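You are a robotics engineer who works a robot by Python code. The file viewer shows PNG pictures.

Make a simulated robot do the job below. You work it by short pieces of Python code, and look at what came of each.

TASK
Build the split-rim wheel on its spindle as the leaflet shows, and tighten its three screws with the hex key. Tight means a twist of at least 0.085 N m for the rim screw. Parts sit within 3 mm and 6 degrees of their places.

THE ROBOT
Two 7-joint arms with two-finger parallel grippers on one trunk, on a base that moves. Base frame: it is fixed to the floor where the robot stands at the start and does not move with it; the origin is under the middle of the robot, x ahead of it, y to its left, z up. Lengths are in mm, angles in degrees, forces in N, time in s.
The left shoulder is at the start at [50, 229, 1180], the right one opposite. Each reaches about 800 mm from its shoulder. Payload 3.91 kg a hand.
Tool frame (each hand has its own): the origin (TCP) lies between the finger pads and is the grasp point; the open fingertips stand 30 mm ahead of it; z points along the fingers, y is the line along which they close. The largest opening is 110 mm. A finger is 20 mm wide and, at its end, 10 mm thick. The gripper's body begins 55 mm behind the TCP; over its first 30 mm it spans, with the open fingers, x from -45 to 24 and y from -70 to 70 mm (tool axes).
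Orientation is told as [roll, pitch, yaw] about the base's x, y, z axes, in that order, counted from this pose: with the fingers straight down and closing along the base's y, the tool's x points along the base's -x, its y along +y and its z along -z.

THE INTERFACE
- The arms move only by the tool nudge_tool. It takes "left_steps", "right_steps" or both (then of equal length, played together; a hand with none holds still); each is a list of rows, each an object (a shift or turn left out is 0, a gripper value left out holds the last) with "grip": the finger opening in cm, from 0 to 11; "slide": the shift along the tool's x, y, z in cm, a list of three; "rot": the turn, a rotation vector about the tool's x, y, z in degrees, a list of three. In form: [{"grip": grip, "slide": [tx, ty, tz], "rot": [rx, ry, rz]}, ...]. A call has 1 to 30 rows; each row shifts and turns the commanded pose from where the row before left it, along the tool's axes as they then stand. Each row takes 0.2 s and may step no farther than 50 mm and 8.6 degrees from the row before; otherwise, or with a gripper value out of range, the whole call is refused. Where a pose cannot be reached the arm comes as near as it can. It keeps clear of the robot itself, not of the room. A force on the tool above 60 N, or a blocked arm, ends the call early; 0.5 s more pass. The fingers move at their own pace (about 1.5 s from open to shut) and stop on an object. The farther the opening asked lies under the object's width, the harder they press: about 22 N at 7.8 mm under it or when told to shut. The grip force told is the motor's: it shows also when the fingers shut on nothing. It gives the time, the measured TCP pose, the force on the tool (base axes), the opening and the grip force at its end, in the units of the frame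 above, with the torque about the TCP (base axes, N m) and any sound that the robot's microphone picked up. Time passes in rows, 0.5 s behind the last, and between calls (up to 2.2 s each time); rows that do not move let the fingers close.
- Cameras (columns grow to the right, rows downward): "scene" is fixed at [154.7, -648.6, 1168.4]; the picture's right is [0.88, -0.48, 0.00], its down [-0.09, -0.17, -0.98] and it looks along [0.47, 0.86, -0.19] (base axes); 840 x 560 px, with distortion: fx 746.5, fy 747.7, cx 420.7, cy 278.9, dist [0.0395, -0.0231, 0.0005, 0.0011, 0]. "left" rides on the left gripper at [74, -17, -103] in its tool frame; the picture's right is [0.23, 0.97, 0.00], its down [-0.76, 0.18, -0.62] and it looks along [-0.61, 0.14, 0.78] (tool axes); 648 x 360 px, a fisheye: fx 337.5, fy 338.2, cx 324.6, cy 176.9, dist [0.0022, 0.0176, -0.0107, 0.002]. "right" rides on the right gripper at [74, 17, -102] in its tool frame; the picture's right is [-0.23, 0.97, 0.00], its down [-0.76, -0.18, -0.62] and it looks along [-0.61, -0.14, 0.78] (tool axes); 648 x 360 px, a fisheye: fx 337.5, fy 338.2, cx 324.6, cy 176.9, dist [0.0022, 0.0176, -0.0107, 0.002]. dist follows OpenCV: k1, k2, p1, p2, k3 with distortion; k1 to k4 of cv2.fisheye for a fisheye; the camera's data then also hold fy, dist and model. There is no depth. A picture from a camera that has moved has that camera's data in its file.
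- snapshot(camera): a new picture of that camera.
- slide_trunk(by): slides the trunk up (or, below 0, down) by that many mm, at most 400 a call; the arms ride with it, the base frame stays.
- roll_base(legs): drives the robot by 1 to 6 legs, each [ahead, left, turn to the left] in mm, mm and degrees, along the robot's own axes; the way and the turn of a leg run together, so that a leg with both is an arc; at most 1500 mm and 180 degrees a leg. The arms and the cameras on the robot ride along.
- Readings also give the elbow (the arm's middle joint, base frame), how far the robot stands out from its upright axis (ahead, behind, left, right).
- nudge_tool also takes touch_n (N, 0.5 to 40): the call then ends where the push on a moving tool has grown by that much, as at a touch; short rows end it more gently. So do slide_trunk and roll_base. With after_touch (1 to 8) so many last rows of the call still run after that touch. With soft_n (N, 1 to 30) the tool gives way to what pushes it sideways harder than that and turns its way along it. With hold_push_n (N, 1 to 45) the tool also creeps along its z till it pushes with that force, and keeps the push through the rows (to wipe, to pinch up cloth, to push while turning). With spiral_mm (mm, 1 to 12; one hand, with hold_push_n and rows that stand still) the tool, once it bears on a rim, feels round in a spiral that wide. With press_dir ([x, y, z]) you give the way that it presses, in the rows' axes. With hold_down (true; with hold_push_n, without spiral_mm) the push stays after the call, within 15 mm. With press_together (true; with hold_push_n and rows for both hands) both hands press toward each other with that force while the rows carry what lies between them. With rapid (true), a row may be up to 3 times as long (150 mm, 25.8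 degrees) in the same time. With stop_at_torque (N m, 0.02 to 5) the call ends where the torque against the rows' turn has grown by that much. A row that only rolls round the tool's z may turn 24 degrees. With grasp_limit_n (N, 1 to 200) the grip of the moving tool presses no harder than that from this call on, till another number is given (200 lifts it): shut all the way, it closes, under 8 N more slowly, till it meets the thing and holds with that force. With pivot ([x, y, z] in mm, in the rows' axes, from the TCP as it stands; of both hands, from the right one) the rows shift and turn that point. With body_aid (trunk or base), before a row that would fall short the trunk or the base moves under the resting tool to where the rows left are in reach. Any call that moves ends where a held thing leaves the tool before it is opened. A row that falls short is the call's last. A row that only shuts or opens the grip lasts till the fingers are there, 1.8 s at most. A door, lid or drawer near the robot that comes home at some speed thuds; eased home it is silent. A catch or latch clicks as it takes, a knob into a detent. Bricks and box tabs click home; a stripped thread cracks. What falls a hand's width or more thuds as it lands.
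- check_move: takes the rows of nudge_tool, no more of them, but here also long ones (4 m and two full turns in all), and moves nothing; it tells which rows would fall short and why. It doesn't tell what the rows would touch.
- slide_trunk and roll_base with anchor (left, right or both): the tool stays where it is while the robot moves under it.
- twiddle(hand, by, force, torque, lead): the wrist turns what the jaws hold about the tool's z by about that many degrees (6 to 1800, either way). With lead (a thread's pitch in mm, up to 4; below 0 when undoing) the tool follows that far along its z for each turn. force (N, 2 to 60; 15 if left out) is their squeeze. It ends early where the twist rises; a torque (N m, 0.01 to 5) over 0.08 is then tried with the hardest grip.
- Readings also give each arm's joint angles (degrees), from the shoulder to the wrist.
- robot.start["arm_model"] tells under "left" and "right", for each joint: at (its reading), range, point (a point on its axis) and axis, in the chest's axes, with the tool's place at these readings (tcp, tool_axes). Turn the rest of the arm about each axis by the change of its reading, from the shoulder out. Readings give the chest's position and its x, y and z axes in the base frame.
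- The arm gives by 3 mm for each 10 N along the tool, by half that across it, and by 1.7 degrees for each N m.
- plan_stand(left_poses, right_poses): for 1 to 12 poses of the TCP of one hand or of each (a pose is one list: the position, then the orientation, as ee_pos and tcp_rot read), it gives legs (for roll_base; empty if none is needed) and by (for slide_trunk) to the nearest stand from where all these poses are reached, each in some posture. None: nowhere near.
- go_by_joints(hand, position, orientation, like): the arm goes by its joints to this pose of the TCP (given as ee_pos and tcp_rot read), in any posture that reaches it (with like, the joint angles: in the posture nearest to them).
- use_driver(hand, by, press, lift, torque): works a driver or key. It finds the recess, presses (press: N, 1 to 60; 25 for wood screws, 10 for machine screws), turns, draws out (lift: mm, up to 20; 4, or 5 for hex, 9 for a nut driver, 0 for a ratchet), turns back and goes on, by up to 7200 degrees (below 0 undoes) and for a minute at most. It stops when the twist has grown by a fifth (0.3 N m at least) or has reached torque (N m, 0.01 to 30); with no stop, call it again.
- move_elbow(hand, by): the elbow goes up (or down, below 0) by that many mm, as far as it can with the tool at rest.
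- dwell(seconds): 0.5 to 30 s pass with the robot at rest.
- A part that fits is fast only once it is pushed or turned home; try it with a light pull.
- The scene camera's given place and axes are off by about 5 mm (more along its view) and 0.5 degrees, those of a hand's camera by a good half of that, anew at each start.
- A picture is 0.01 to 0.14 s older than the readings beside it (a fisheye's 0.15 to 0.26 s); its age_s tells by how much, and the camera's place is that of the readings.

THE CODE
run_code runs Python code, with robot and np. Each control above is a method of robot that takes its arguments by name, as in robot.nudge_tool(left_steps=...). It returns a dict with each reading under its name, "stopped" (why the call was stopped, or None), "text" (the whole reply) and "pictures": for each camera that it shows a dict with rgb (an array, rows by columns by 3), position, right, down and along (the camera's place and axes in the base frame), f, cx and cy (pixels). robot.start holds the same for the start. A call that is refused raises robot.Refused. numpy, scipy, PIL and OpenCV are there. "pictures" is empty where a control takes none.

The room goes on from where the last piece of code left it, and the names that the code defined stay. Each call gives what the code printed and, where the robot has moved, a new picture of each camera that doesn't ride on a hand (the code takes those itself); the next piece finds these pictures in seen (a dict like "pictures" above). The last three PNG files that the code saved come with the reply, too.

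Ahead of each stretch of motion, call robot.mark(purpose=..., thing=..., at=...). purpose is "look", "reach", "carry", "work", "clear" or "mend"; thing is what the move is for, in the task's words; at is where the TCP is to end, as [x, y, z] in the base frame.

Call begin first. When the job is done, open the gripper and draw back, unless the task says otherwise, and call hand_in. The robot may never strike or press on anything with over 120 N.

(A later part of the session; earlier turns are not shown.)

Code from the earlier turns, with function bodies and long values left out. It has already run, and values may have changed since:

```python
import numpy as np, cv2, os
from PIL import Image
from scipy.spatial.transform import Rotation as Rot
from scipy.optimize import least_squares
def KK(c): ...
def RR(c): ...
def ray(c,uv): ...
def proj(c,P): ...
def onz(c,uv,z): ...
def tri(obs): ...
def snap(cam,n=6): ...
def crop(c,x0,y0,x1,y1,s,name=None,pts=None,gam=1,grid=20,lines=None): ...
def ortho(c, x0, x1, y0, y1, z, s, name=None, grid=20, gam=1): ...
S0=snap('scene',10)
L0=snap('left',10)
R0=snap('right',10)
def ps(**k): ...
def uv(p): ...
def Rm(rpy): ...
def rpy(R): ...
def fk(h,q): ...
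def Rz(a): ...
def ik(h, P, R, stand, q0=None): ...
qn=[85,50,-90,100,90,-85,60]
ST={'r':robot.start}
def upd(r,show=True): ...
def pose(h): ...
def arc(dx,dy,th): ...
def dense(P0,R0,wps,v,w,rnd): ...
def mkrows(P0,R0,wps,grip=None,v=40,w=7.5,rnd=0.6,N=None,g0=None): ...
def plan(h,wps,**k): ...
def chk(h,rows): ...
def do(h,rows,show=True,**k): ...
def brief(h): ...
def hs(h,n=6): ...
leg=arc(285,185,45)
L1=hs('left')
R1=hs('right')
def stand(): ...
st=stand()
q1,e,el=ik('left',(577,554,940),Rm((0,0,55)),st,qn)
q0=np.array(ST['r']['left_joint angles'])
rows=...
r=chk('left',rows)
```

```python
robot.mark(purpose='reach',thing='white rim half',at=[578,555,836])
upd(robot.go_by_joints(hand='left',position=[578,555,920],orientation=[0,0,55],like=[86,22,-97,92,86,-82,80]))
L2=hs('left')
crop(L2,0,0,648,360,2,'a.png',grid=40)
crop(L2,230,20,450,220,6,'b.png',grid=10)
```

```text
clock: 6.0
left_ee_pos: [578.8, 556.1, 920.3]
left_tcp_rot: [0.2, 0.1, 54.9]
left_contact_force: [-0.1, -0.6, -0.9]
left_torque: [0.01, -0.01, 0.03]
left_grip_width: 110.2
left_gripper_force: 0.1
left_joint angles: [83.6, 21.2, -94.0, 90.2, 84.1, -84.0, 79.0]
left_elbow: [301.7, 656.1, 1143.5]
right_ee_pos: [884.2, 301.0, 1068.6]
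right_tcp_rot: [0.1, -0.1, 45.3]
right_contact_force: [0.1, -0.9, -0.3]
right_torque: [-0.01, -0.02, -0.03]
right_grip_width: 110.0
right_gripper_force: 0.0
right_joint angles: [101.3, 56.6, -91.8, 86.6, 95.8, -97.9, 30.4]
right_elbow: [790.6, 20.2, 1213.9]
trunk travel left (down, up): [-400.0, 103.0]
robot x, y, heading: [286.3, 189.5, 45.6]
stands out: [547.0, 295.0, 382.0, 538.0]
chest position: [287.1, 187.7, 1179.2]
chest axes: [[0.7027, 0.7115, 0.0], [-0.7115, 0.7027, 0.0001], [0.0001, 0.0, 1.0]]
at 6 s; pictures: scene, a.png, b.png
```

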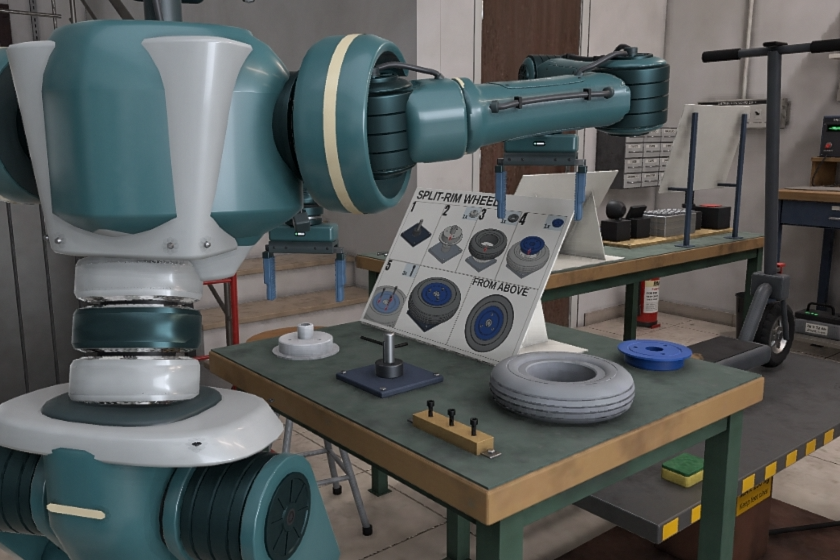

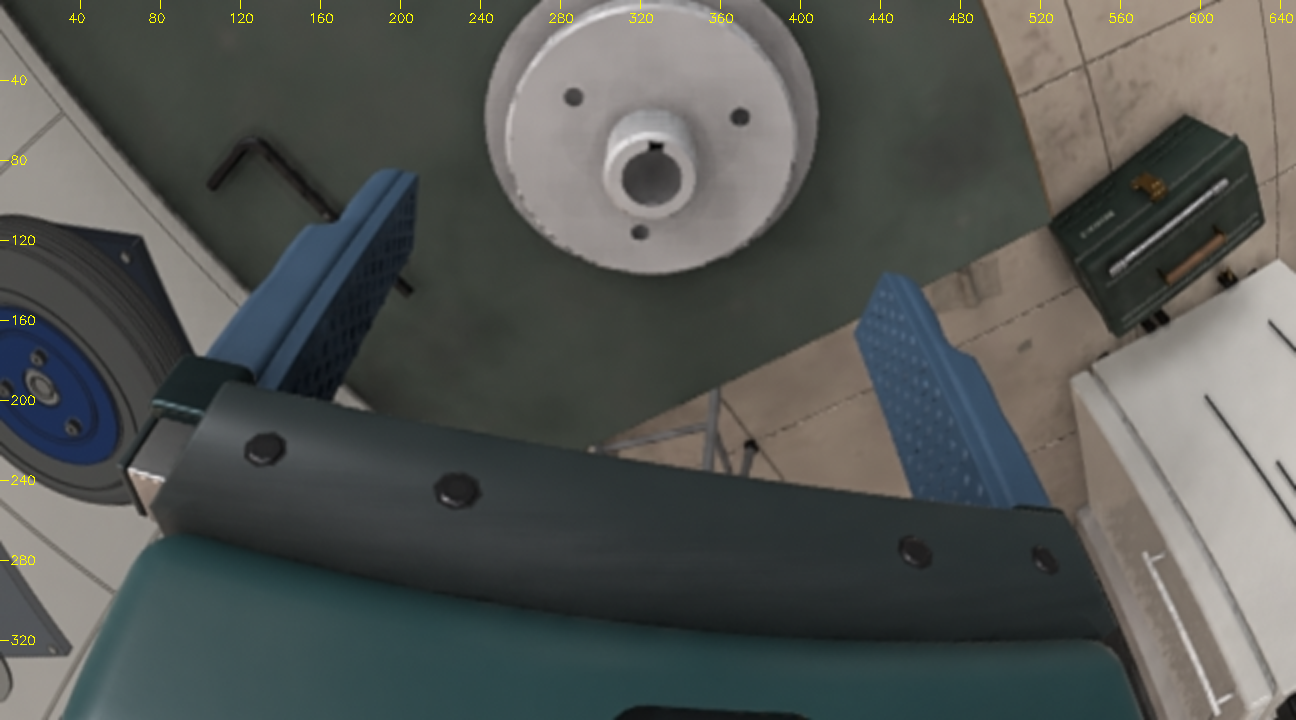

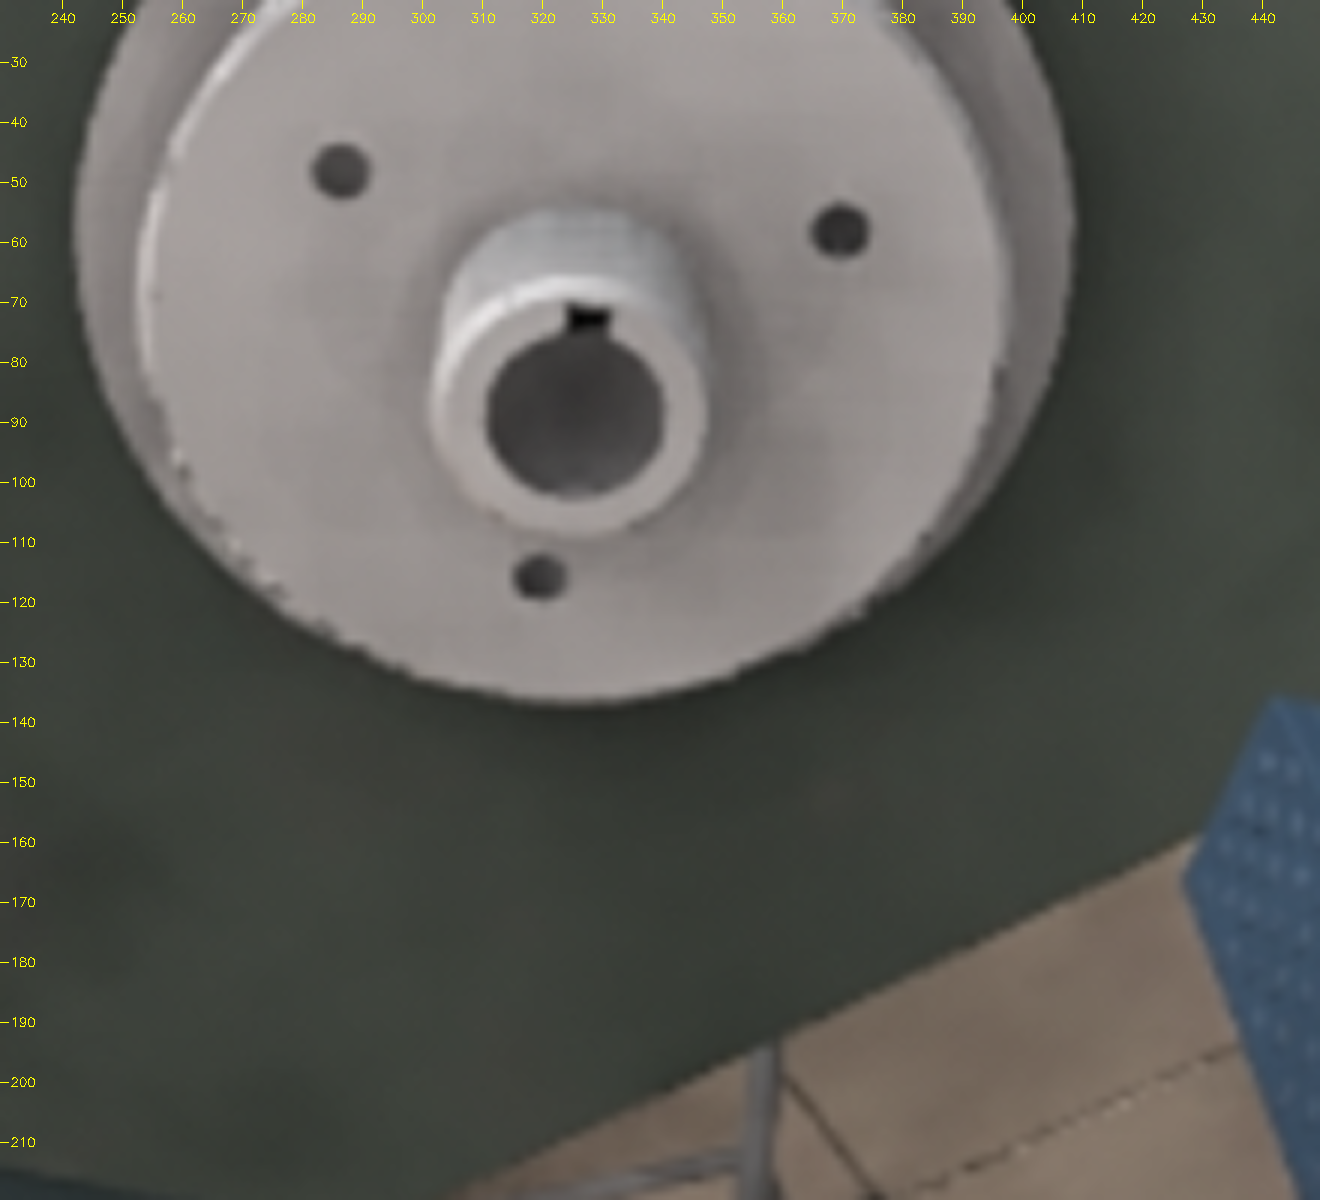

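```python
def blob(c,uv,r=6,sign=-1):
    g=c['rgb'].astype(float).mean(2); u,v=uv
    for it in range(3):
        x0,y0=int(round(u))-r-2,int(round(v))-r-2
        yy,xx=np.mgrid[max(y0,0):min(y0+2*r+5,g.shape[0]),max(x0,0):min(x0+2*r+5,g.shape[1])]
        p=g[yy,xx]*sign; d=np.hypot(xx-u,yy-v)
        bg=np.median(p[(d>r)&(d<r+2)]); pk=np.percentile(p[d<=r],90 if r>4 else 100)
        w=np.clip((p-bg)/(pk-bg),0,1); w=np.clip((w-.25)/.5,0,1)*(d<=r)
        u,v=(w*xx).sum()/w.sum(),(w*yy).sum()/w.sum()
    return (round(u,2),round(v,2))
VIEWS={'S0':S0,'L0':L0,'L1':L1,'L2':L2,'R0':R0,'R1':R1}; S0['hand']='scene'
OBS=[]
def ob(v,n,uv,s=0.3,b=None,sign=-1):
    if b: uv=blob(VIEWS[v],uv,b,sign)
    OBS[:]=[o for o in OBS if not(o[0]==v and o[1]==n)]
    OBS.append((v,n,np.array(uv,float),s))
CAL={k:np.zeros(6) for k in('left','right','scene')}; VD={}; PT={}
def cam(c,d=None,dv=None):
    if isinstance(c,str):
        if dv is None: dv=VD.get(c)
        c=VIEWS[c]
    d=CAL[c['hand']] if d is None else d
    R=RR(c); u_,_,vt=np.linalg.svd(R); R=u_@vt
    pos=c['position']+R.T@d[:3]; R2=(R.T@Rot.from_rotvec(np.radians(d[3:])).as_matrix()).T
    if dv is not None and c['hand']!='scene':
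        Q=Rot.from_rotvec(np.radians(dv[3:])).as_matrix()
        pos=c['tcp']+dv[:3]+Q@(pos-c['tcp']); R2=R2@Q.T
    o=dict(c); o['position']=pos; o['right'],o['down'],o['along']=R2
    return o
EXTRA=[]
def BA(show=True):
    names=sorted({o[1] for o in OBS}); vs=sorted({o[0] for o in OBS if VIEWS[o[0]]['hand']!='scene'})
    for n in names:
        if n not in PT: PT[n]=tri([(cam(o[0]),o[2]) for o in OBS if o[1]==n])[0]
    ks=['left','right','scene']
    x0=np.r_[np.concatenate([CAL[k] for k in ks]),np.concatenate([VD.get(v,np.zeros(6)) for v in vs]),np.concatenate([PT[n] for n in names])]
    byv={v:[o for o in OBS if o[0]==v] for v in {o[0] for o in OBS}}
    def un(x):
        return {k:x[6*i:6*i+6] for i,k in enumerate(ks)},{v:x[18+6*i:24+6*i] for i,v in enumerate(vs)},{n:x[18+6*len(vs)+3*i:21+6*len(vs)+3*i] for i,n in enumerate(names)}
    def f(x,det=False):
        C,D,P=un(x); r=[]; dd={}
        for v,os_ in byv.items():
            c=cam(VIEWS[v],C[VIEWS[v]['hand']],D.get(v))
            e=proj(c,[P[o[1]] for o in os_])-np.array([o[2] for o in os_]); dd[v]={o[1]:ee.round(1).tolist() for o,ee in zip(os_,e) if np.abs(ee).max()>2*o[3]}
            r.append((e/np.array([o[3] for o in os_])[:,None]).ravel())
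        for k in ks: r.append(C[k]/(np.array([4,4,7,.4,.4,.4]) if k=='scene' else np.array([2,2,3,.25,.25,.25])))
        for v in vs: r.append(D[v]/np.array([.5,.5,.5,.1,.1,.1]))
        for g in EXTRA: r.append(np.atleast_1d(g(P,C)))
        return dd if det else np.concatenate(r)
    s=least_squares(f,x0,loss='soft_l1',f_scale=2)
    C,D,P=un(s.x); CAL.update(C); VD.update(D); PT.update(P)
    sd=np.sqrt(np.diag(np.linalg.pinv(s.jac.T@s.jac))); Cs,Ds,Ps=un(sd)
    if show:
        for k in ks: print(k,C[k].round(2),Cs[k].round(2))
        for n in names: print(n,P[n].round(1),Ps[n].round(1))
        print({k:v for k,v in f(s.x,True).items() if v},'cost',round(s.cost,1))
for n,a,b in [('bnl',(343.5,371.5),(260.3,163)),('bnr',(382.5,388.3),(200,161.3)),('bfr',(436,374),(210.3,206.8)),('sp',(388.7,333.3),(225.3,211.5))]:
    ob('S0',n,a,.6); ob('L0',n,b,.6)
ob('S0','w1',(289.3,339.2),b=2); ob('S0','w2',(318.6,339.2),b=2); ob('S0','wt',(305,324))
ob('L0','w1',(373.4,175),b=3); ob('L0','w2',(350.6,193.8),b=3); ob('L0','w3',(380.3,198.3),b=2); ob('L0','wt',(369.3,198.8),.5)
ob('L1','w1',(80.3,65),b=3); ob('L1','w2',(58,70.7),b=3); ob('L1','w3',(78,93.3),b=3); ob('L1','wt',(63.5,82.5),.5)
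ob('L2','w1',(369.6,58),b=7); ob('L2','w2',(286.5,48),b=7); ob('L2','w3',(319.6,116),b=6); ob('L2','wt',(325.5,88.8),.4)
for n,a,b,c in [('b1',(635,346.7),(621.5,241.5),(204.6,106)),('b2',(664.7,345),(608.5,256.5),(179.1,129.7)),('b3',(662.7,353.5),(604.3,249.5),(165.5,93.2))]:
    ob('S0',n,a,.4); ob('R0',n,b,.5); ob('R1',n,c,b=4)
ob('S0','s3',(473.5,418.5),.6); ob('R0','s3',(631.5,76.5),.8); ob('L0','s3',(86.5,156),.8)
ob('S0','cor',(487.5,489.5),.8); ob('R0','cor',(570,40),.8); ob('L0','cor',(54,117.5),.8)
ob('S0','kt',(360.3,337),.5); ob('L0','kt',(361,229.7),.5); ob('L1','kt',(59.7,119),.5); ob('L2','kt',(205,145.5),.8); ob('R1','kt',(584,39),.8)
ob('S0','ks',(407,343.3),.5); ob('L1','ks',(23,104.5),.6); ob('L2','ks',(104.5,93.5),.8); ob('R1','ks',(526.5,28),.8)
BA()
W=np.array([PT[n] for n in('w1','w2','w3')]); m=W.mean(0); print(m,np.linalg.norm(W-m,axis=1),np.degrees(np.arctan2(*(W-m)[:,1::-1].T)))
```

```text
left [ 1.11  0.16 -2.8   0.    0.03 -0.33] [1.49 1.46 2.1  0.16 0.14 0.12]
right [ 0.45 -0.17  3.   -0.16  0.18  0.04] [1.69 1.55 2.27 0.21 0.19 0.14]
scene [-0.68  0.21 -7.55 -0.01  0.1   0.  ] [2.8  2.96 4.7  0.14 0.12 0.21]
b1 [1038.7  233.1  824.4] [2.7 2.1 3.1]
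b2 [1086.7  214.8  825.1] [2.9 2.2 3.1]
b3 [1047.5  182.1  824.2] [2.7 2.2 3. ]
bfr [694.6 298.  811.2] [1.9 2.  2.7]
bnl [575.3 378.6 810.5] [1.5 1.7 2.6]
bnr [594.5 278.6 810.8] [1.5 1.8 2.6]
cor [571.2 -30.2 795.5] [1.9 2.1 2.9]
ks [749.7 502.5 801.4] [1.8 1.5 2.7]
kt [694.7 583.5 801. ] [1.7 1.6 2.7]
s3 [613.8  65.3 834.5] [1.8 2.2 2.7]
sp [633.9 338.2 873.4] [1.6 1.8 2.5]
w1 [548.4 557.  822.5] [1.3 1.3 2.4]
w2 [593.4 532.2 822.8] [1.3 1.3 2.5]
w3 [592.7 583.9 822.1] [1.3 1.4 2.5]
wt [578.  557.4 845.6] [1.3 1.4 2.4]
{} cost 9.0
[578.16327909 557.69514715 822.47237973] [29.77523979 29.73608085 29.9720115 ] [-178.71531275  -59.1937823    60.97839397]
at 6 s; pictures: none, as the robot has not moved
```

```python
c=cam('L2')
print('drum',np.linalg.norm(onz(c,[(252.5,70),(398,70),(326,137)],820)[:,:2]-m[:2],axis=1),'flange',np.linalg.norm(onz(c,[(242,58),(408.7,56)],800)[:,:2]-m[:2],axis=1))
print('bore',np.linalg.norm(onz(c,[(310.7,88.5),(340.4,88.5),(326,102.5)],845.6)[:,:2]-m[:2],axis=1),'boss',np.linalg.norm(onz(c,[(301.3,87),(347.7,88)],844)[:,:2]-m[:2],axis=1))
print('keyway',onz(c,[(324,70.3),(331.5,71)],845.6)[:,:2]-m[:2])
robot.mark(purpose='reach',thing='white rim half',at=[578.2,557.7,837])
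rows=plan('left',[((578.2,557.7,880),(0,0,55)),((578.2,557.7,837),(0,0,55),20)],v=30)
do('left',rows,False); brief('left')
L3=hs('left'); VIEWS['L3']=L3
crop(L3,0,0,648,360,2,'a.png',grid=40,pts=proj(cam('L3'),[PT[n] for n in('w1','w2','w3','wt')]))
```

```text
drum [46.73621431 46.80861098 47.99120788] flange [58.04533259 58.36511216]
bore [8.33804575 8.60376518 8.43662423] boss [13.79579812 12.86223303]
keyway [[ -3.62890902 -11.09248317]
 [ -7.33755836  -9.1689873 ]]
left [577.9, 557.0, 834.8] [-0.1, -0.1, 55.1] F [0.8, -0.2, -0.9] T [0.0, -0.03, -0.04] w 110.2 0.0 q [75.5, 19.4, -98.4, 84.5, 77.3, -75.8, 77.5] stop None
at 8 s; pictures: scene, a.png
```

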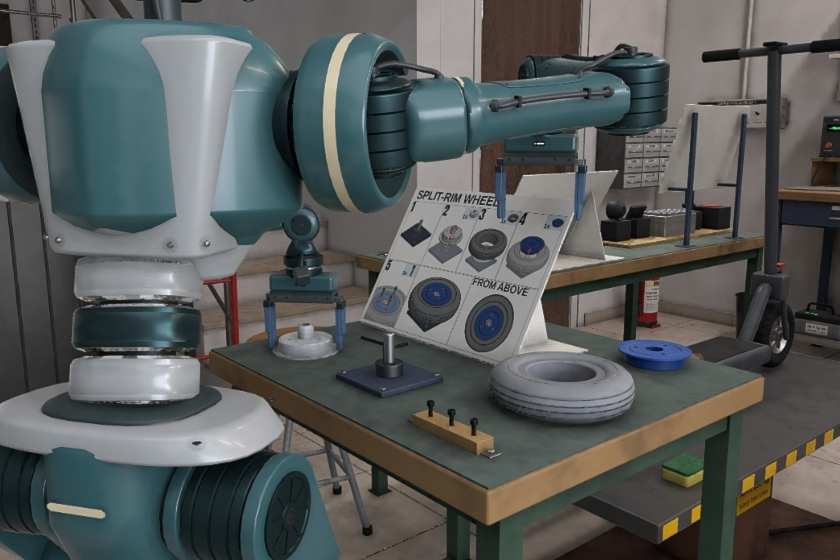

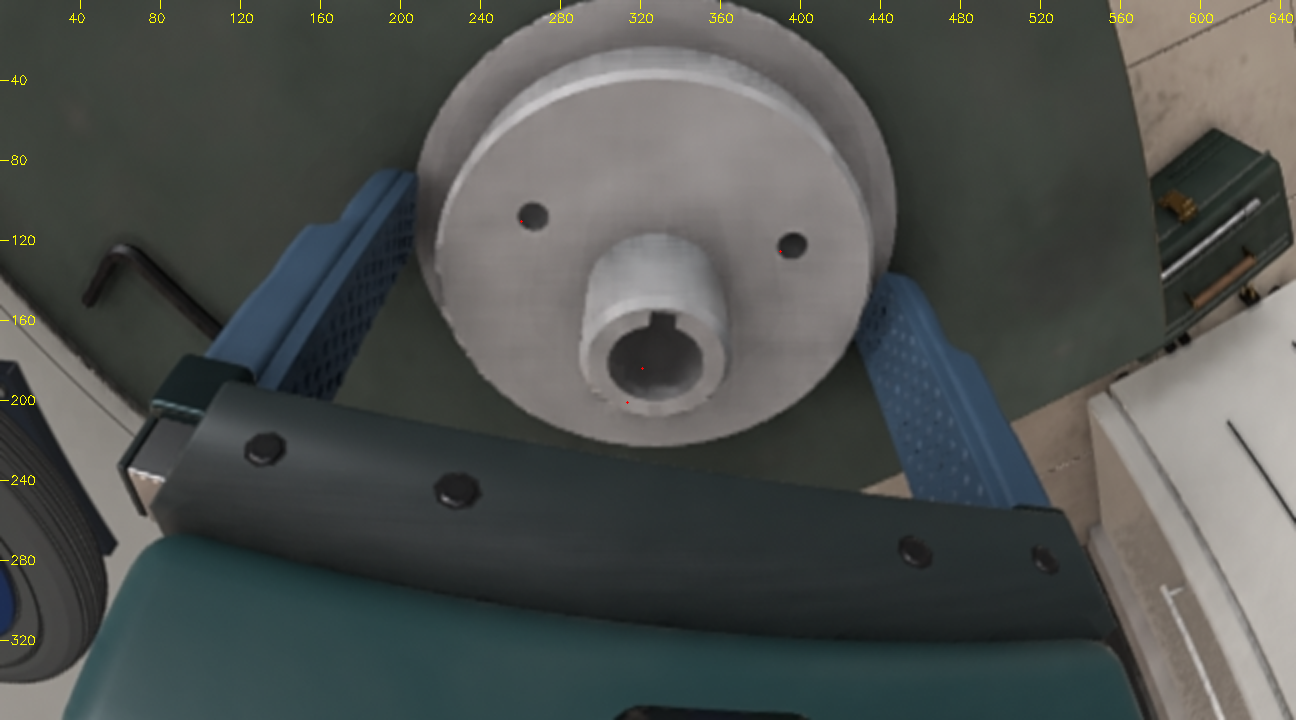

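```python
ob('L3','w1',(395.5,122.5),b=10); ob('L3','w2',(266.5,108),b=10); ob('L3','wt',(327.3,180.5),.5); ob('L3','ks',(43.5,151.5),1.)
BA(); print({k:v.round(2) for k,v in VD.items()})
for i in range(3):
    r=robot.snapshot(camera='left'); print(r['pictures']['left']['position'],r['pictures']['left']['along'])
print(L3['tcp']+L3['Rt']@np.array([74,-17,-103]))
for c in (L0,L1,L2,L3,R0,R1): print(c['Rt'].T@(c['position']-c['tcp']), (RR(c)@c['Rt']).round(3).ravel())
tips=np.array([[x,y,z] for x in(-10,10) for y in (-55,55) for z in (30,20,10,0,-10,-20,-30)])
crop(L3,130,60,520,260,4,'a.png',grid=20,pts=proj(cam('L3',dv=np.zeros(6)),L3['tcp']+tips@L3['Rt'].T),gam=.7)
S3=snap('scene'); crop(S3,250,270,370,370,10,'b.png',grid=10,pts=proj(cam('S0'),L3['tcp']+tips@L3['Rt'].T))
```

```text
left [-0.12  0.54 -3.22  0.09  0.14 -0.26] [1.4  1.43 2.12 0.14 0.13 0.12]
right [ 0.67 -0.59  3.22 -0.13  0.19  0.05] [1.7  1.56 2.27 0.2  0.19 0.14]
scene [-1.02  0.5  -7.07 -0.02  0.1   0.03] [2.8  2.96 4.62 0.14 0.12 0.2 ]
b1 [1038.1  233.3  823.9] [2.6 2.1 3. ]
b2 [1086.1  215.   824.6] [2.9 2.2 3.1]
b3 [1046.9  182.2  823.8] [2.6 2.2 3. ]
bfr [693.8 297.8 811. ] [1.8 2.  2.7]
bnl [574.7 378.2 810.5] [1.5 1.7 2.5]
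bnr [593.8 278.3 810.7] [1.5 1.8 2.5]
cor [570.7 -30.1 795.3] [1.9 2.1 2.9]
ks [749.2 502.7 801.1] [1.7 1.5 2.6]
kt [694.1 583.2 800.8] [1.6 1.6 2.6]
s3 [613.2  65.3 834.3] [1.8 2.2 2.7]
sp [633.2 337.8 873.3] [1.6 1.8 2.4]
w1 [547.8 556.6 822.6] [1.2 1.3 2.4]
w2 [593.  531.8 822.7] [1.3 1.3 2.4]
w3 [592.2 583.6 822.1] [1.3 1.4 2.4]
wt [577.5 557.1 845.4] [1.3 1.4 2.4]
{} cost 15.6
{'L0': array([-0.02,  0.03, -0.05, -0.01,  0.03, -0.  ]), 'L1': array([ 0.09,  0.11,  0.1 ,  0.01, -0.05,  0.04]), 'L2': array([-1.2 , -0.12, -0.12,  0.  ,  0.01,  0.08]), 'R0': array([ 0.02, -0.01,  0.05,  0.02, -0.04,  0.  ]), 'R1': array([-0.03,  0.03, -0.14, -0.01,  0.  ,  0.01]), 'L3': array([ 1.08, -0.03,  0.15, -0.  ,  0.02, -0.07])}
[549.8 487.2 936.4] [ 0.2302  0.5792 -0.782 ]
[549.8 487.2 936.4] [ 0.2302  0.5792 -0.782 ]
[549.8 487.2 936.4] [ 0.2302  0.5792 -0.782 ]
[549.25350931 486.5377626  937.70020248]
[  74.15316604  -16.87029621 -101.12957565] [ 0.227  0.974 -0.    -0.762  0.177 -0.623 -0.607  0.142  0.782]
[  73.10410723  -18.08454046 -100.65579418] [ 0.227  0.974 -0.001 -0.763  0.177 -0.622 -0.605  0.142  0.783]
[  73.12015075  -17.42299664 -101.03396826] [ 0.226  0.974 -0.    -0.762  0.176 -0.624 -0.607  0.141  0.782]
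[  73.14646294  -17.06703698 -101.69818685] [ 0.229  0.973 -0.002 -0.762  0.179 -0.622 -0.605  0.144  0.783]
[  72.91043963   19.47308478 -100.97290113] [-0.227  0.974 -0.    -0.76  -0.178 -0.625 -0.609 -0.142  0.781]
[  73.15945425   17.12344118 -102.89811473] [-0.227  0.974  0.003 -0.763 -0.176 -0.622 -0.605 -0.144  0.783]
at 8 s; pictures: a.png, b.png
```

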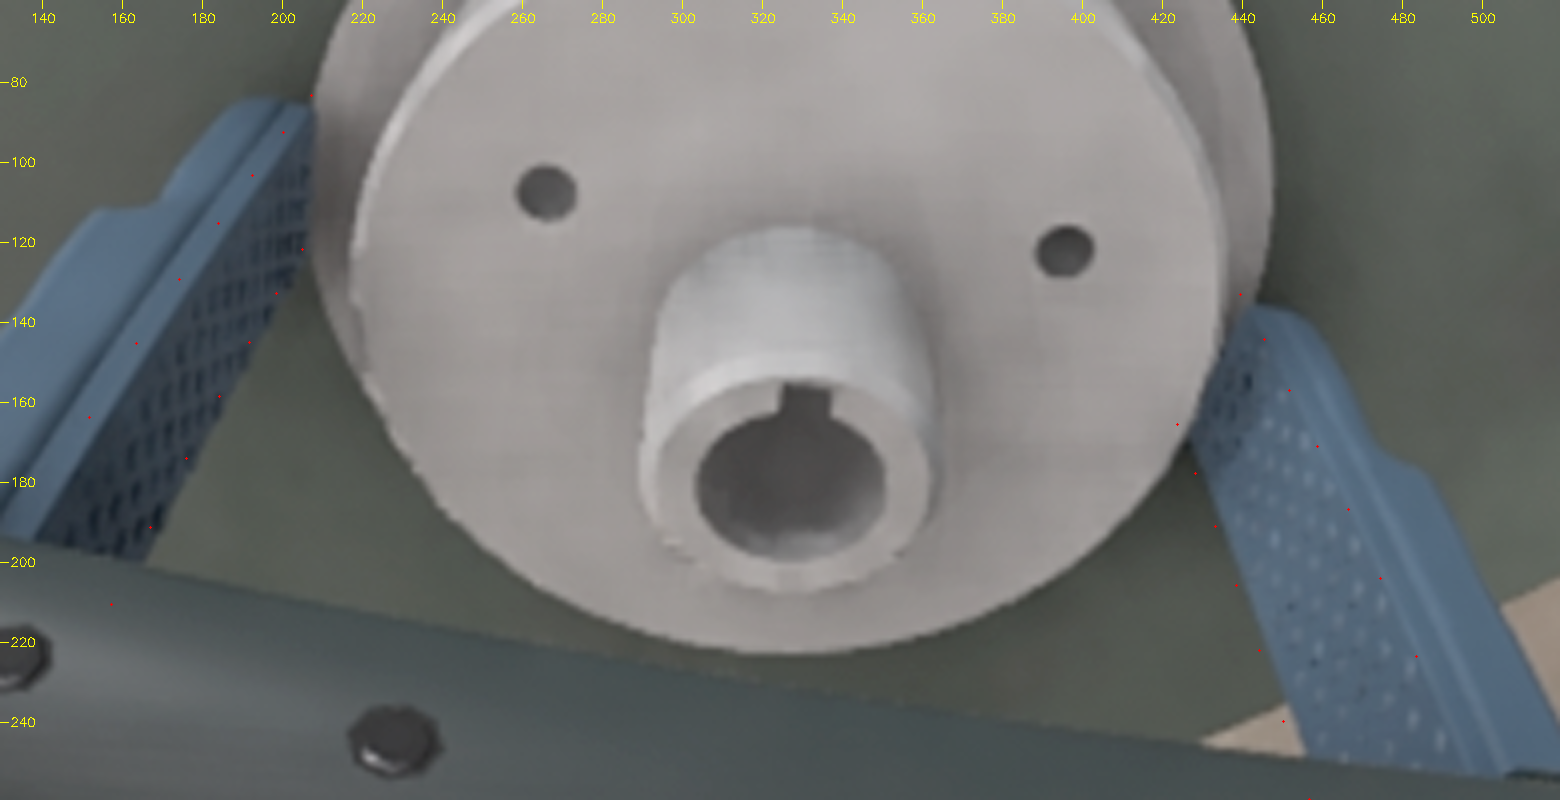

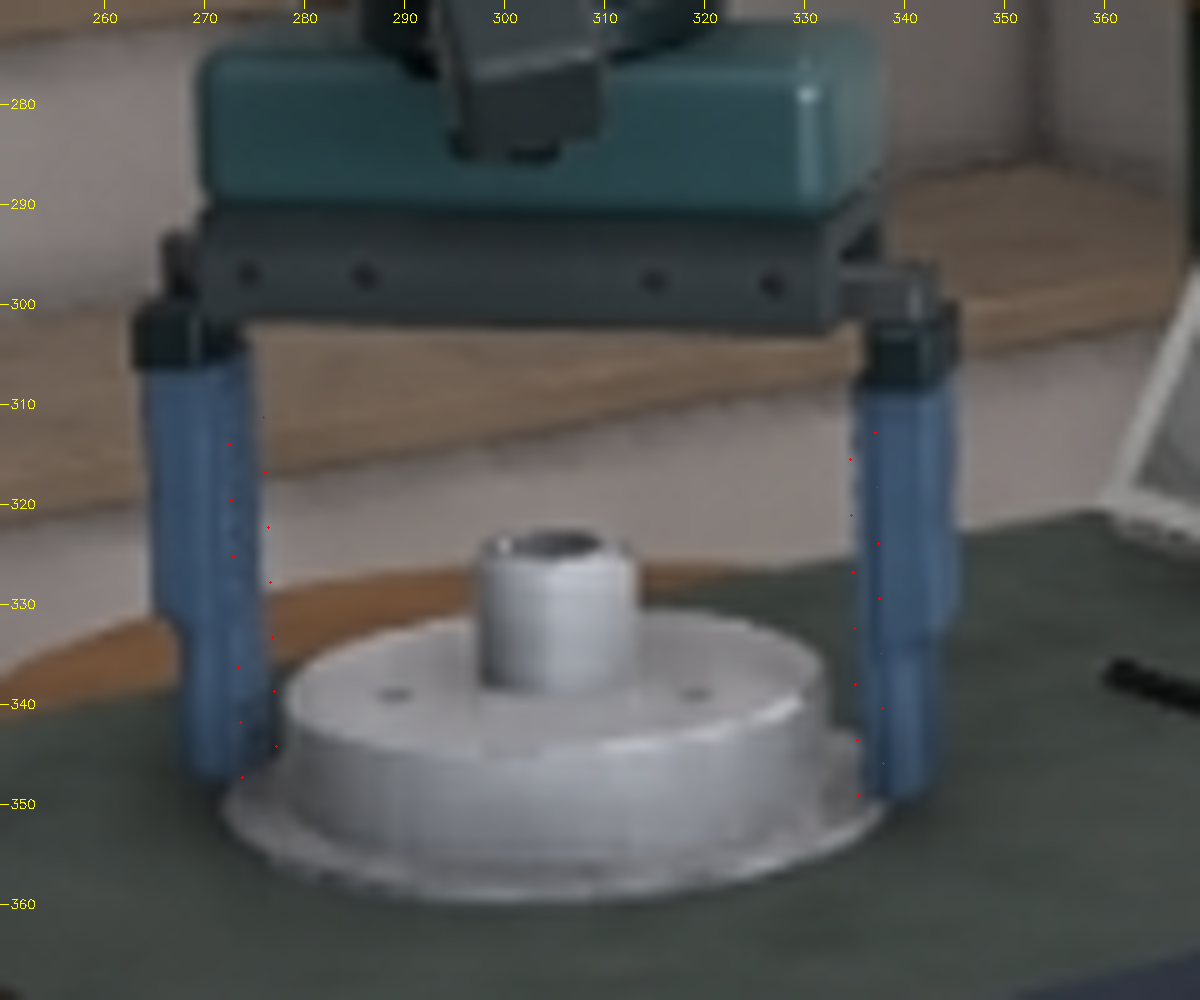

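```python
LOG=[]
def upd(r,show=True):
    ST['r']=r; LOG.append({k:v for k,v in r.items() if k not in('pictures',)})
    if show: print(r['text'])
    return r
def fkw(h,q,st=None):
    st=st or stand(); p,R,_=fk(h,q); return Rz(st[2])@p+np.array([st[0],st[1],st[3]]),Rz(st[2])@R
for q in ([83.6,21.2,-94.0,90.2,84.1,-84.0,79.0],[75.5,19.4,-98.4,84.5,77.3,-75.8,77.5]):
    p,R=fkw('left',q,(287.2,187.5,45.35,1179.4)); print(p.round(1),rpy(R).round(2))
print(L2['tcp'],L3['tcp'],L2['position'],L3['position'],ST['r']['chest position'],ST['r']['chest axes'])
do('left',[{'grip':8.0}],False); brief('left')
L4=hs('left'); VIEWS['L4']=L4
crop(L4,130,0,520,260,4,'a.png',grid=20,gam=.8)
```

```text
[578.6 555.2 920.1] [ 0.24  0.18 54.83]
[577.7 556.5 833.8] [-0.000e+00  3.000e-02  5.516e+01]
[578.8 556.1 920.3] [577.9 557.  834.8] [ 551.4  486.2 1021.4] [549.8 487.2 936.4] [287.3, 187.9, 1179.1] [[0.7027, 0.7115, 0.0], [-0.7115, 0.7027, 0.0], [0.0, 0.0, 1.0]]
left [577.9, 557.2, 834.7] [-0.1, -0.1, 55.1] F [-0.8, 0.8, 0.6] T [-0.1, -0.07, -0.01] w 93.5 22.2 q [75.5, 19.4, -98.4, 84.5, 77.3, -75.8, 77.5] stop None
at 8 s; pictures: scene, a.png
```

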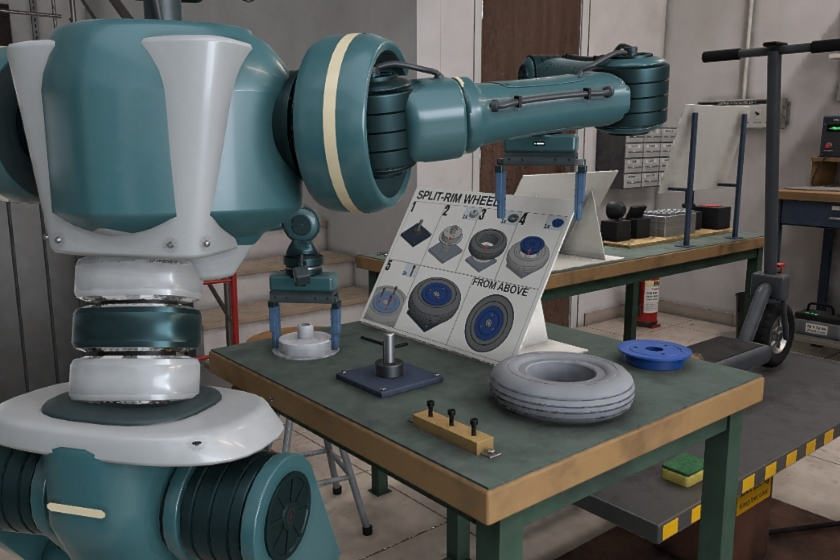

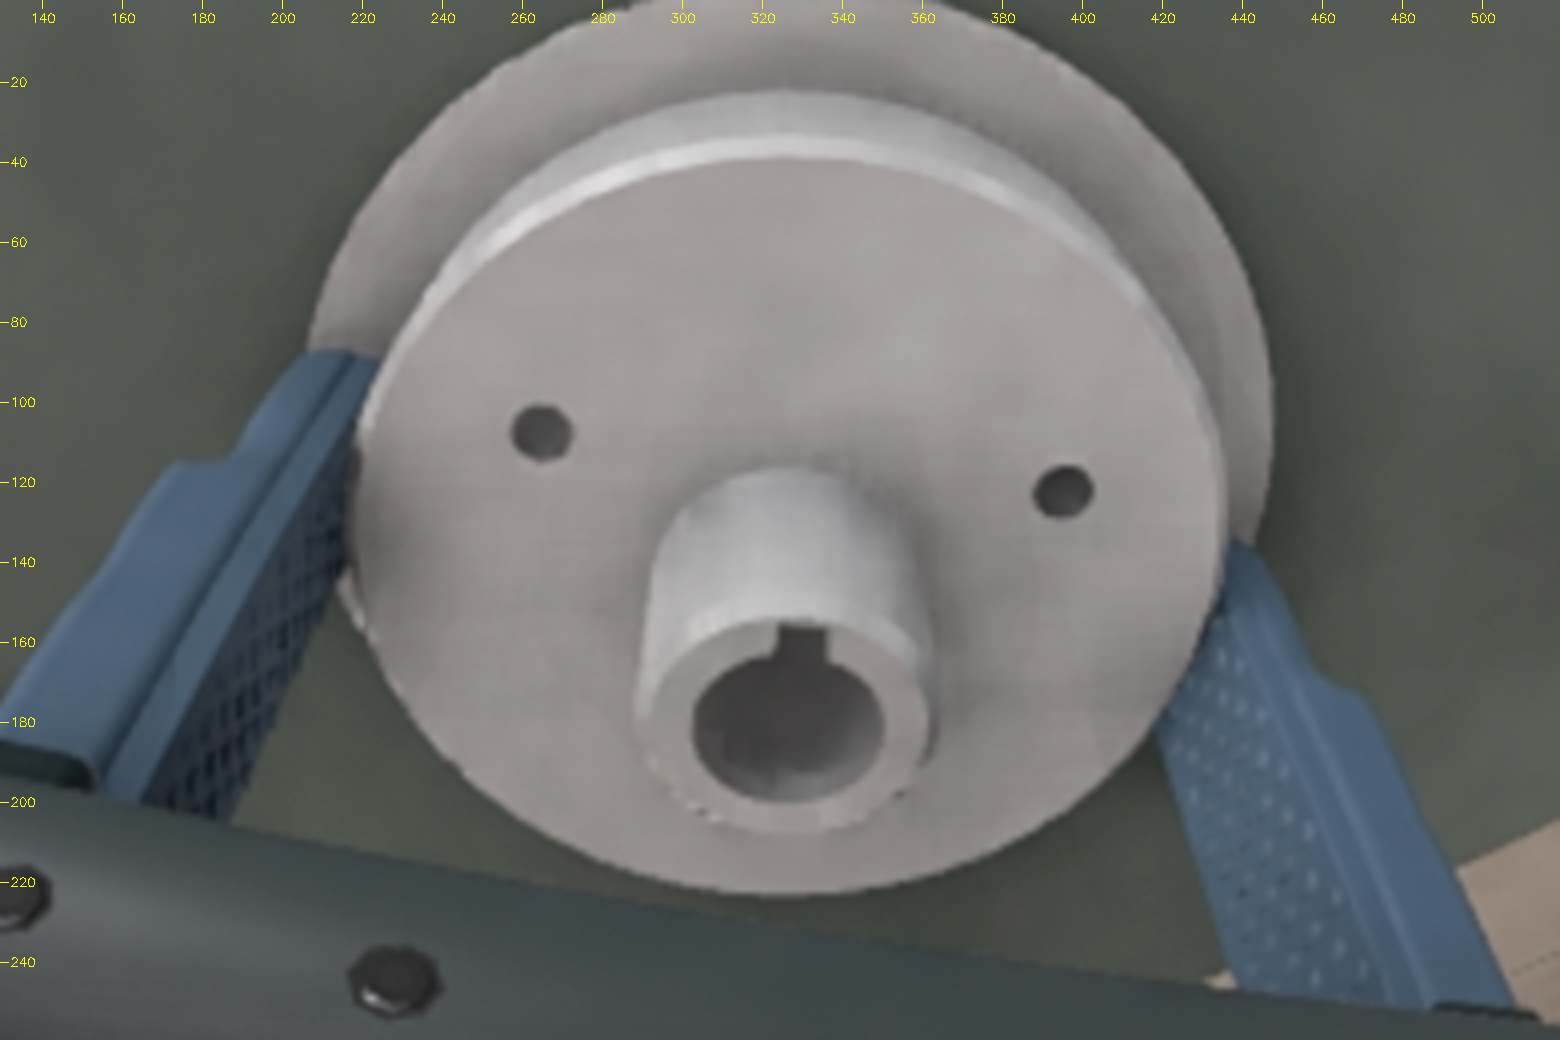

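```python
def virt(c,P,o):
    c=cam(c,dv=np.zeros(6)) if not isinstance(c,str) else cam(c,dv=np.zeros(6))
    R=Rm(o); Q=R@c['Rt'].T; v=dict(c); v['position']=np.array(P)+Q@(c['position']-c['tcp'])
    for k in('right','down','along'): v[k]=Q@c[k]
    return v
pp=[PT['sp'],(633.5,338,828),PT['bnl'],PT['bnr'],PT['bfr'],(674.5,397.5,811)]
for P,o in [((600,440,925),(0,0,10)),((590,430,925),(0,0,5)),((590,440,920),(0,0,15)),((575,420,920),(0,0,5))]:
    print(P,o,proj(virt('L4',P,o),pp).round().tolist())
```

```text
(600, 440, 925) (0, 0, 10) [[131.0, 96.0], [163.0, 67.0], [250.0, -3.0], [111.0, -14.0], [118.0, 112.0], [234.0, 131.0]]
(590, 430, 925) (0, 0, 5) [[150.0, 129.0], [177.0, 96.0], [255.0, 22.0], [119.0, 20.0], [136.0, 140.0], [251.0, 150.0]]
(590, 440, 920) (0, 0, 15) [[122.0, 100.0], [155.0, 70.0], [248.0, 6.0], [109.0, -18.0], [106.0, 109.0], [222.0, 137.0]]
(575, 420, 920) (0, 0, 5) [[161.0, 158.0], [186.0, 121.0], [263.0, 49.0], [125.0, 44.0], [144.0, 160.0], [258.0, 172.0]]
at 8 s; pictures: none, as the robot has not moved
```

```python
robot.mark(purpose='carry',thing='white rim half',at=[633,338,865])
rows=plan('left',[((578,557,885),(0,0,53),25),((604,442,922),(0,0,9))],rnd=0.8)
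do('left',rows,False); brief('left')
L5=hs('left'); VIEWS['L5']=L5
crop(L5,0,0,648,360,2,'a.png',grid=40,pts=proj(cam('L5'),pp))
crop(L5,80,0,230,140,8,'b.png',grid=10,gam=.7,pts=proj(cam('L5'),pp))
print(blob(L4,(395.3,122.5),10),blob(L5,(395.3,122.5),10),blob(L4,(265,108),10),blob(L5,(265,108),10))
```

```text
left [590.6, 504.6, 905.4] [-0.1, -0.1, 33.4] F [0.3, -0.2, -0.2] T [0.01, 0.03, -0.01] w 80.1 0.2 q [82.5, 15.5, -95.6, 91.7, 82.4, -82.6, 65.2] stop stopped in row 9 (left hand): the held thing left the tool; the commanded pose is now the measured one
(np.float64(395.33), np.float64(122.57)) (np.float64(404.61), np.float64(132.26)) (np.float64(264.9), np.float64(107.81)) (np.float64(261.7), np.float64(111.05))
at 10 s; pictures: scene, a.png, b.png
```

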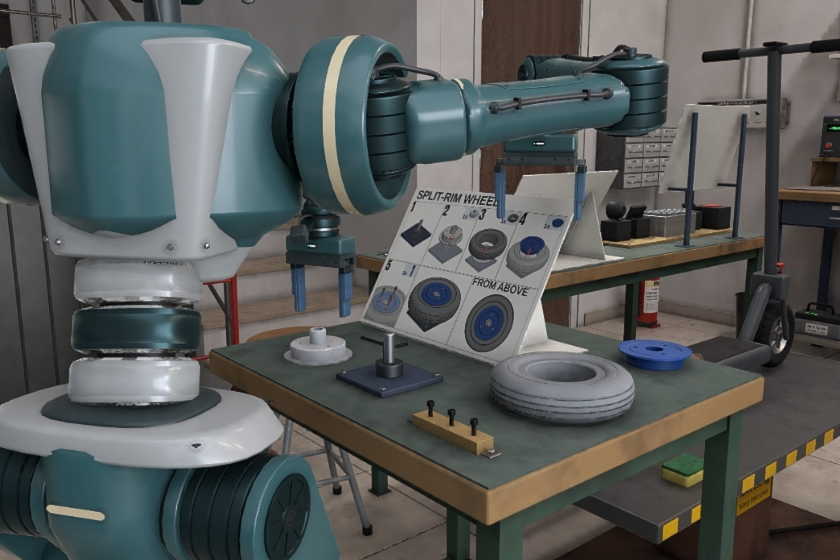

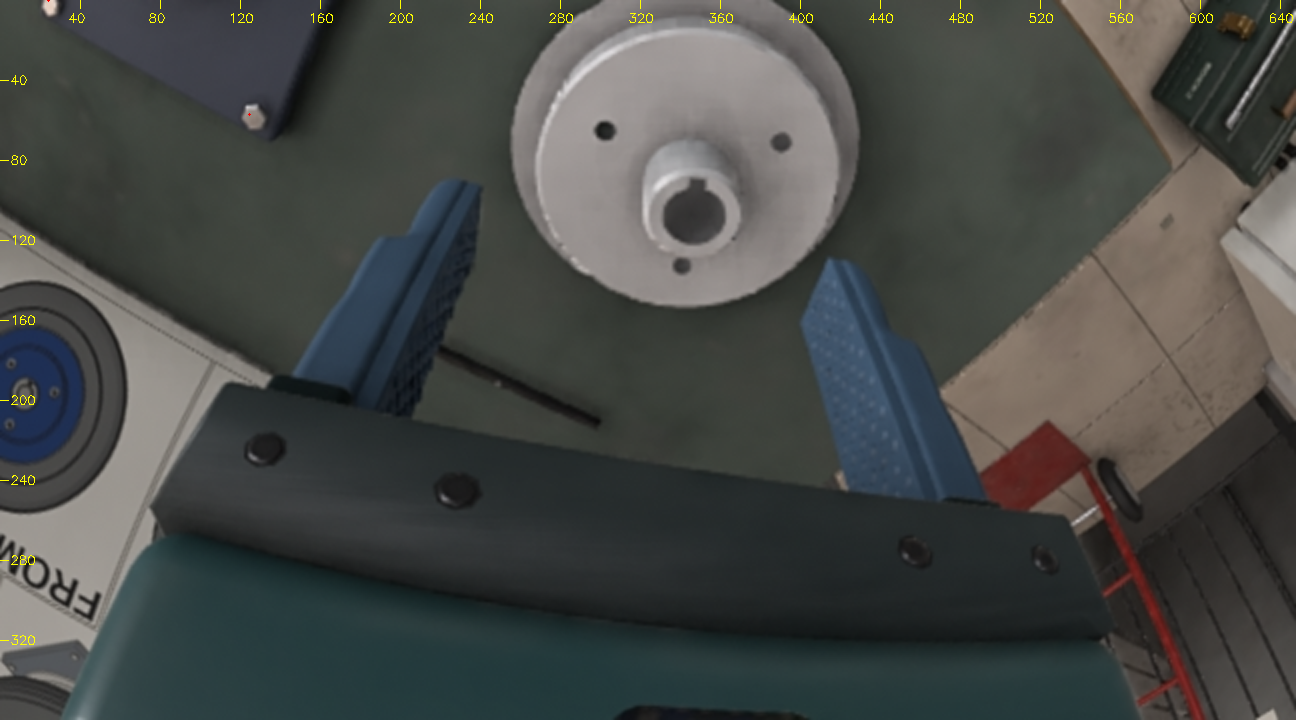

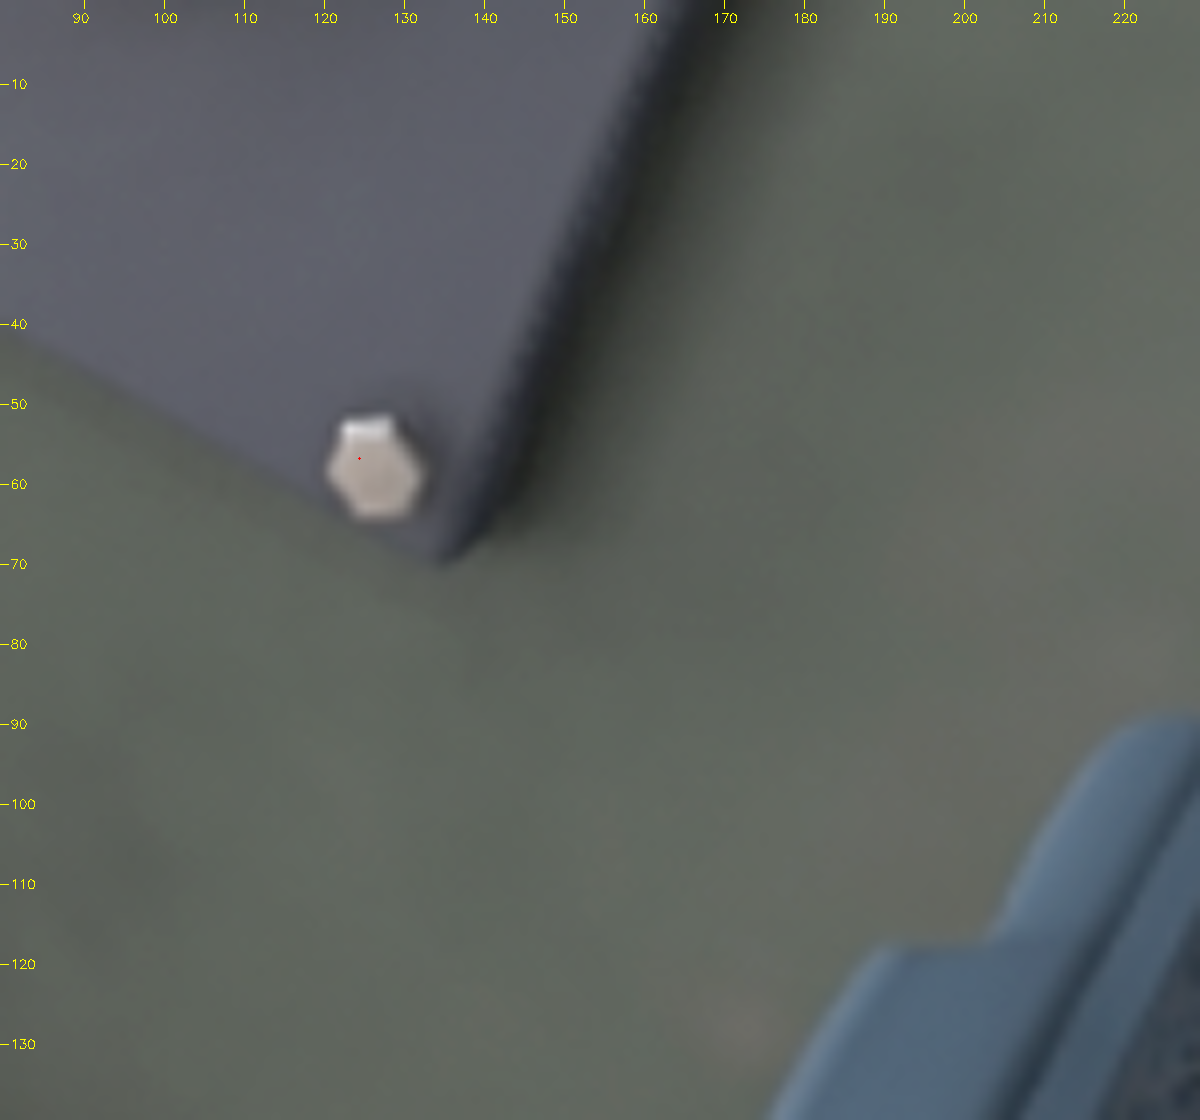

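```python
print(ST['r']['text'])
print(LOG[-2]['text'])
ob('L5','kt',(299.3,211.3),.6); ob('L5','bfl',(126.3,59.2),.5); ob('L0','bfl',(265.2,209),.6); ob('L5','bfr',(24.5,3.5),1.5)
BA(False)
c=cam('L5'); hp=[blob(L5,p,7) for p in[(390,71),(302,65.3),(340.5,132.5)]]
W=onz(c,hp,822.5); m=W.mean(0); print(m,np.linalg.norm(W-m,axis=1),np.degrees(np.arctan2(*(W-m)[:,1::-1].T)),onz(c,[(346.5,108)],845.5))
S5=snap('scene'); crop(S5,275,315,365,375,16,'b.png',grid=10)
crop(L5,245,0,440,165,7,'a.png',grid=10)
```

```text
clock: 10.5
left_ee_pos: [590.6, 504.6, 905.4]
left_tcp_rot: [-0.1, -0.1, 33.4]
left_contact_force: [0.3, -0.2, -0.2]
left_torque: [0.01, 0.03, -0.01]
left_grip_width: 80.1
left_gripper_force: 0.2
left_joint angles: [82.5, 15.5, -95.6, 91.7, 82.4, -82.6, 65.2]
left_elbow: [325.6, 646.8, 1135.2]
right_ee_pos: [884.0, 301.2, 1068.5]
right_tcp_rot: [0.1, -0.1, 45.3]
right_contact_force: [0.8, -0.4, 0.8]
right_torque: [0.02, 0.03, 0.0]
right_grip_width: 110.0
right_gripper_force: 0.1
right_joint angles: [101.4, 56.6, -91.8, 86.6, 95.8, -98.1, 30.3]
right_elbow: [787.9, 20.2, 1216.0]
left joints allow a turn about the tool's z of: [230.0, -110.0]
trunk travel left (down, up): [-398.0, 105.0]
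robot x, y, heading: [286.2, 189.6, 45.6]
stands out: [547.0, 295.0, 350.0, 538.0]
chest position: [287.6, 187.3, 1179.0]
chest axes: [[0.7027, 0.7115, 0.0], [-0.7115, 0.7027, 0.0], [0.0, 0.0, 1.0]]
stopped in row 9 (left hand): the held thing left the tool; the commanded pose is now the measured one
clock: 8.4
left_ee_pos: [577.9, 557.2, 834.7]
left_tcp_rot: [-0.1, -0.1, 55.1]
left_contact_force: [-0.8, 0.8, 0.6]
left_mean force: [0.15, -0.15, 0.03]
left_torque: [-0.1, -0.07, -0.01]
left_grip_width: 93.5
left_gripper_force: 22.2
left_joint angles: [75.5, 19.4, -98.4, 84.5, 77.3, -75.8, 77.5]
left_elbow: [302.6, 651.9, 1102.0]
right_ee_pos: [884.1, 301.0, 1068.6]
right_tcp_rot: [0.1, -0.1, 45.3]
right_contact_force: [0.2, -0.8, 0.1]
right_mean force: [0.14, -0.09, -0.09]
right_torque: [-0.02, 0.01, 0.03]
right_grip_width: 110.0
right_gripper_force: 0.0
right_joint angles: [101.2, 56.7, -91.9, 86.7, 95.7, -97.8, 30.4]
right_elbow: [789.8, 19.2, 1215.5]
left joints allow a turn about the tool's z of: [250.0, -100.0]
trunk travel left (down, up): [-400.0, 103.0]
robot x, y, heading: [286.3, 189.5, 45.6]
stands out: [547.0, 295.0, 377.0, 538.0]
chest position: [287.4, 187.9, 1179.1]
chest axes: [[0.7027, 0.7115, 0.0], [-0.7115, 0.7027, 0.0], [0.0, 0.0, 1.0]]
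[585.79061969 517.56514478 822.5       ] [29.84933602 29.84546734 29.82459352] [163.61748414 -76.33196552  43.63632128] [[585.95303896 517.79452496 845.5       ]]
at 10 s; pictures: b.png, a.png
```

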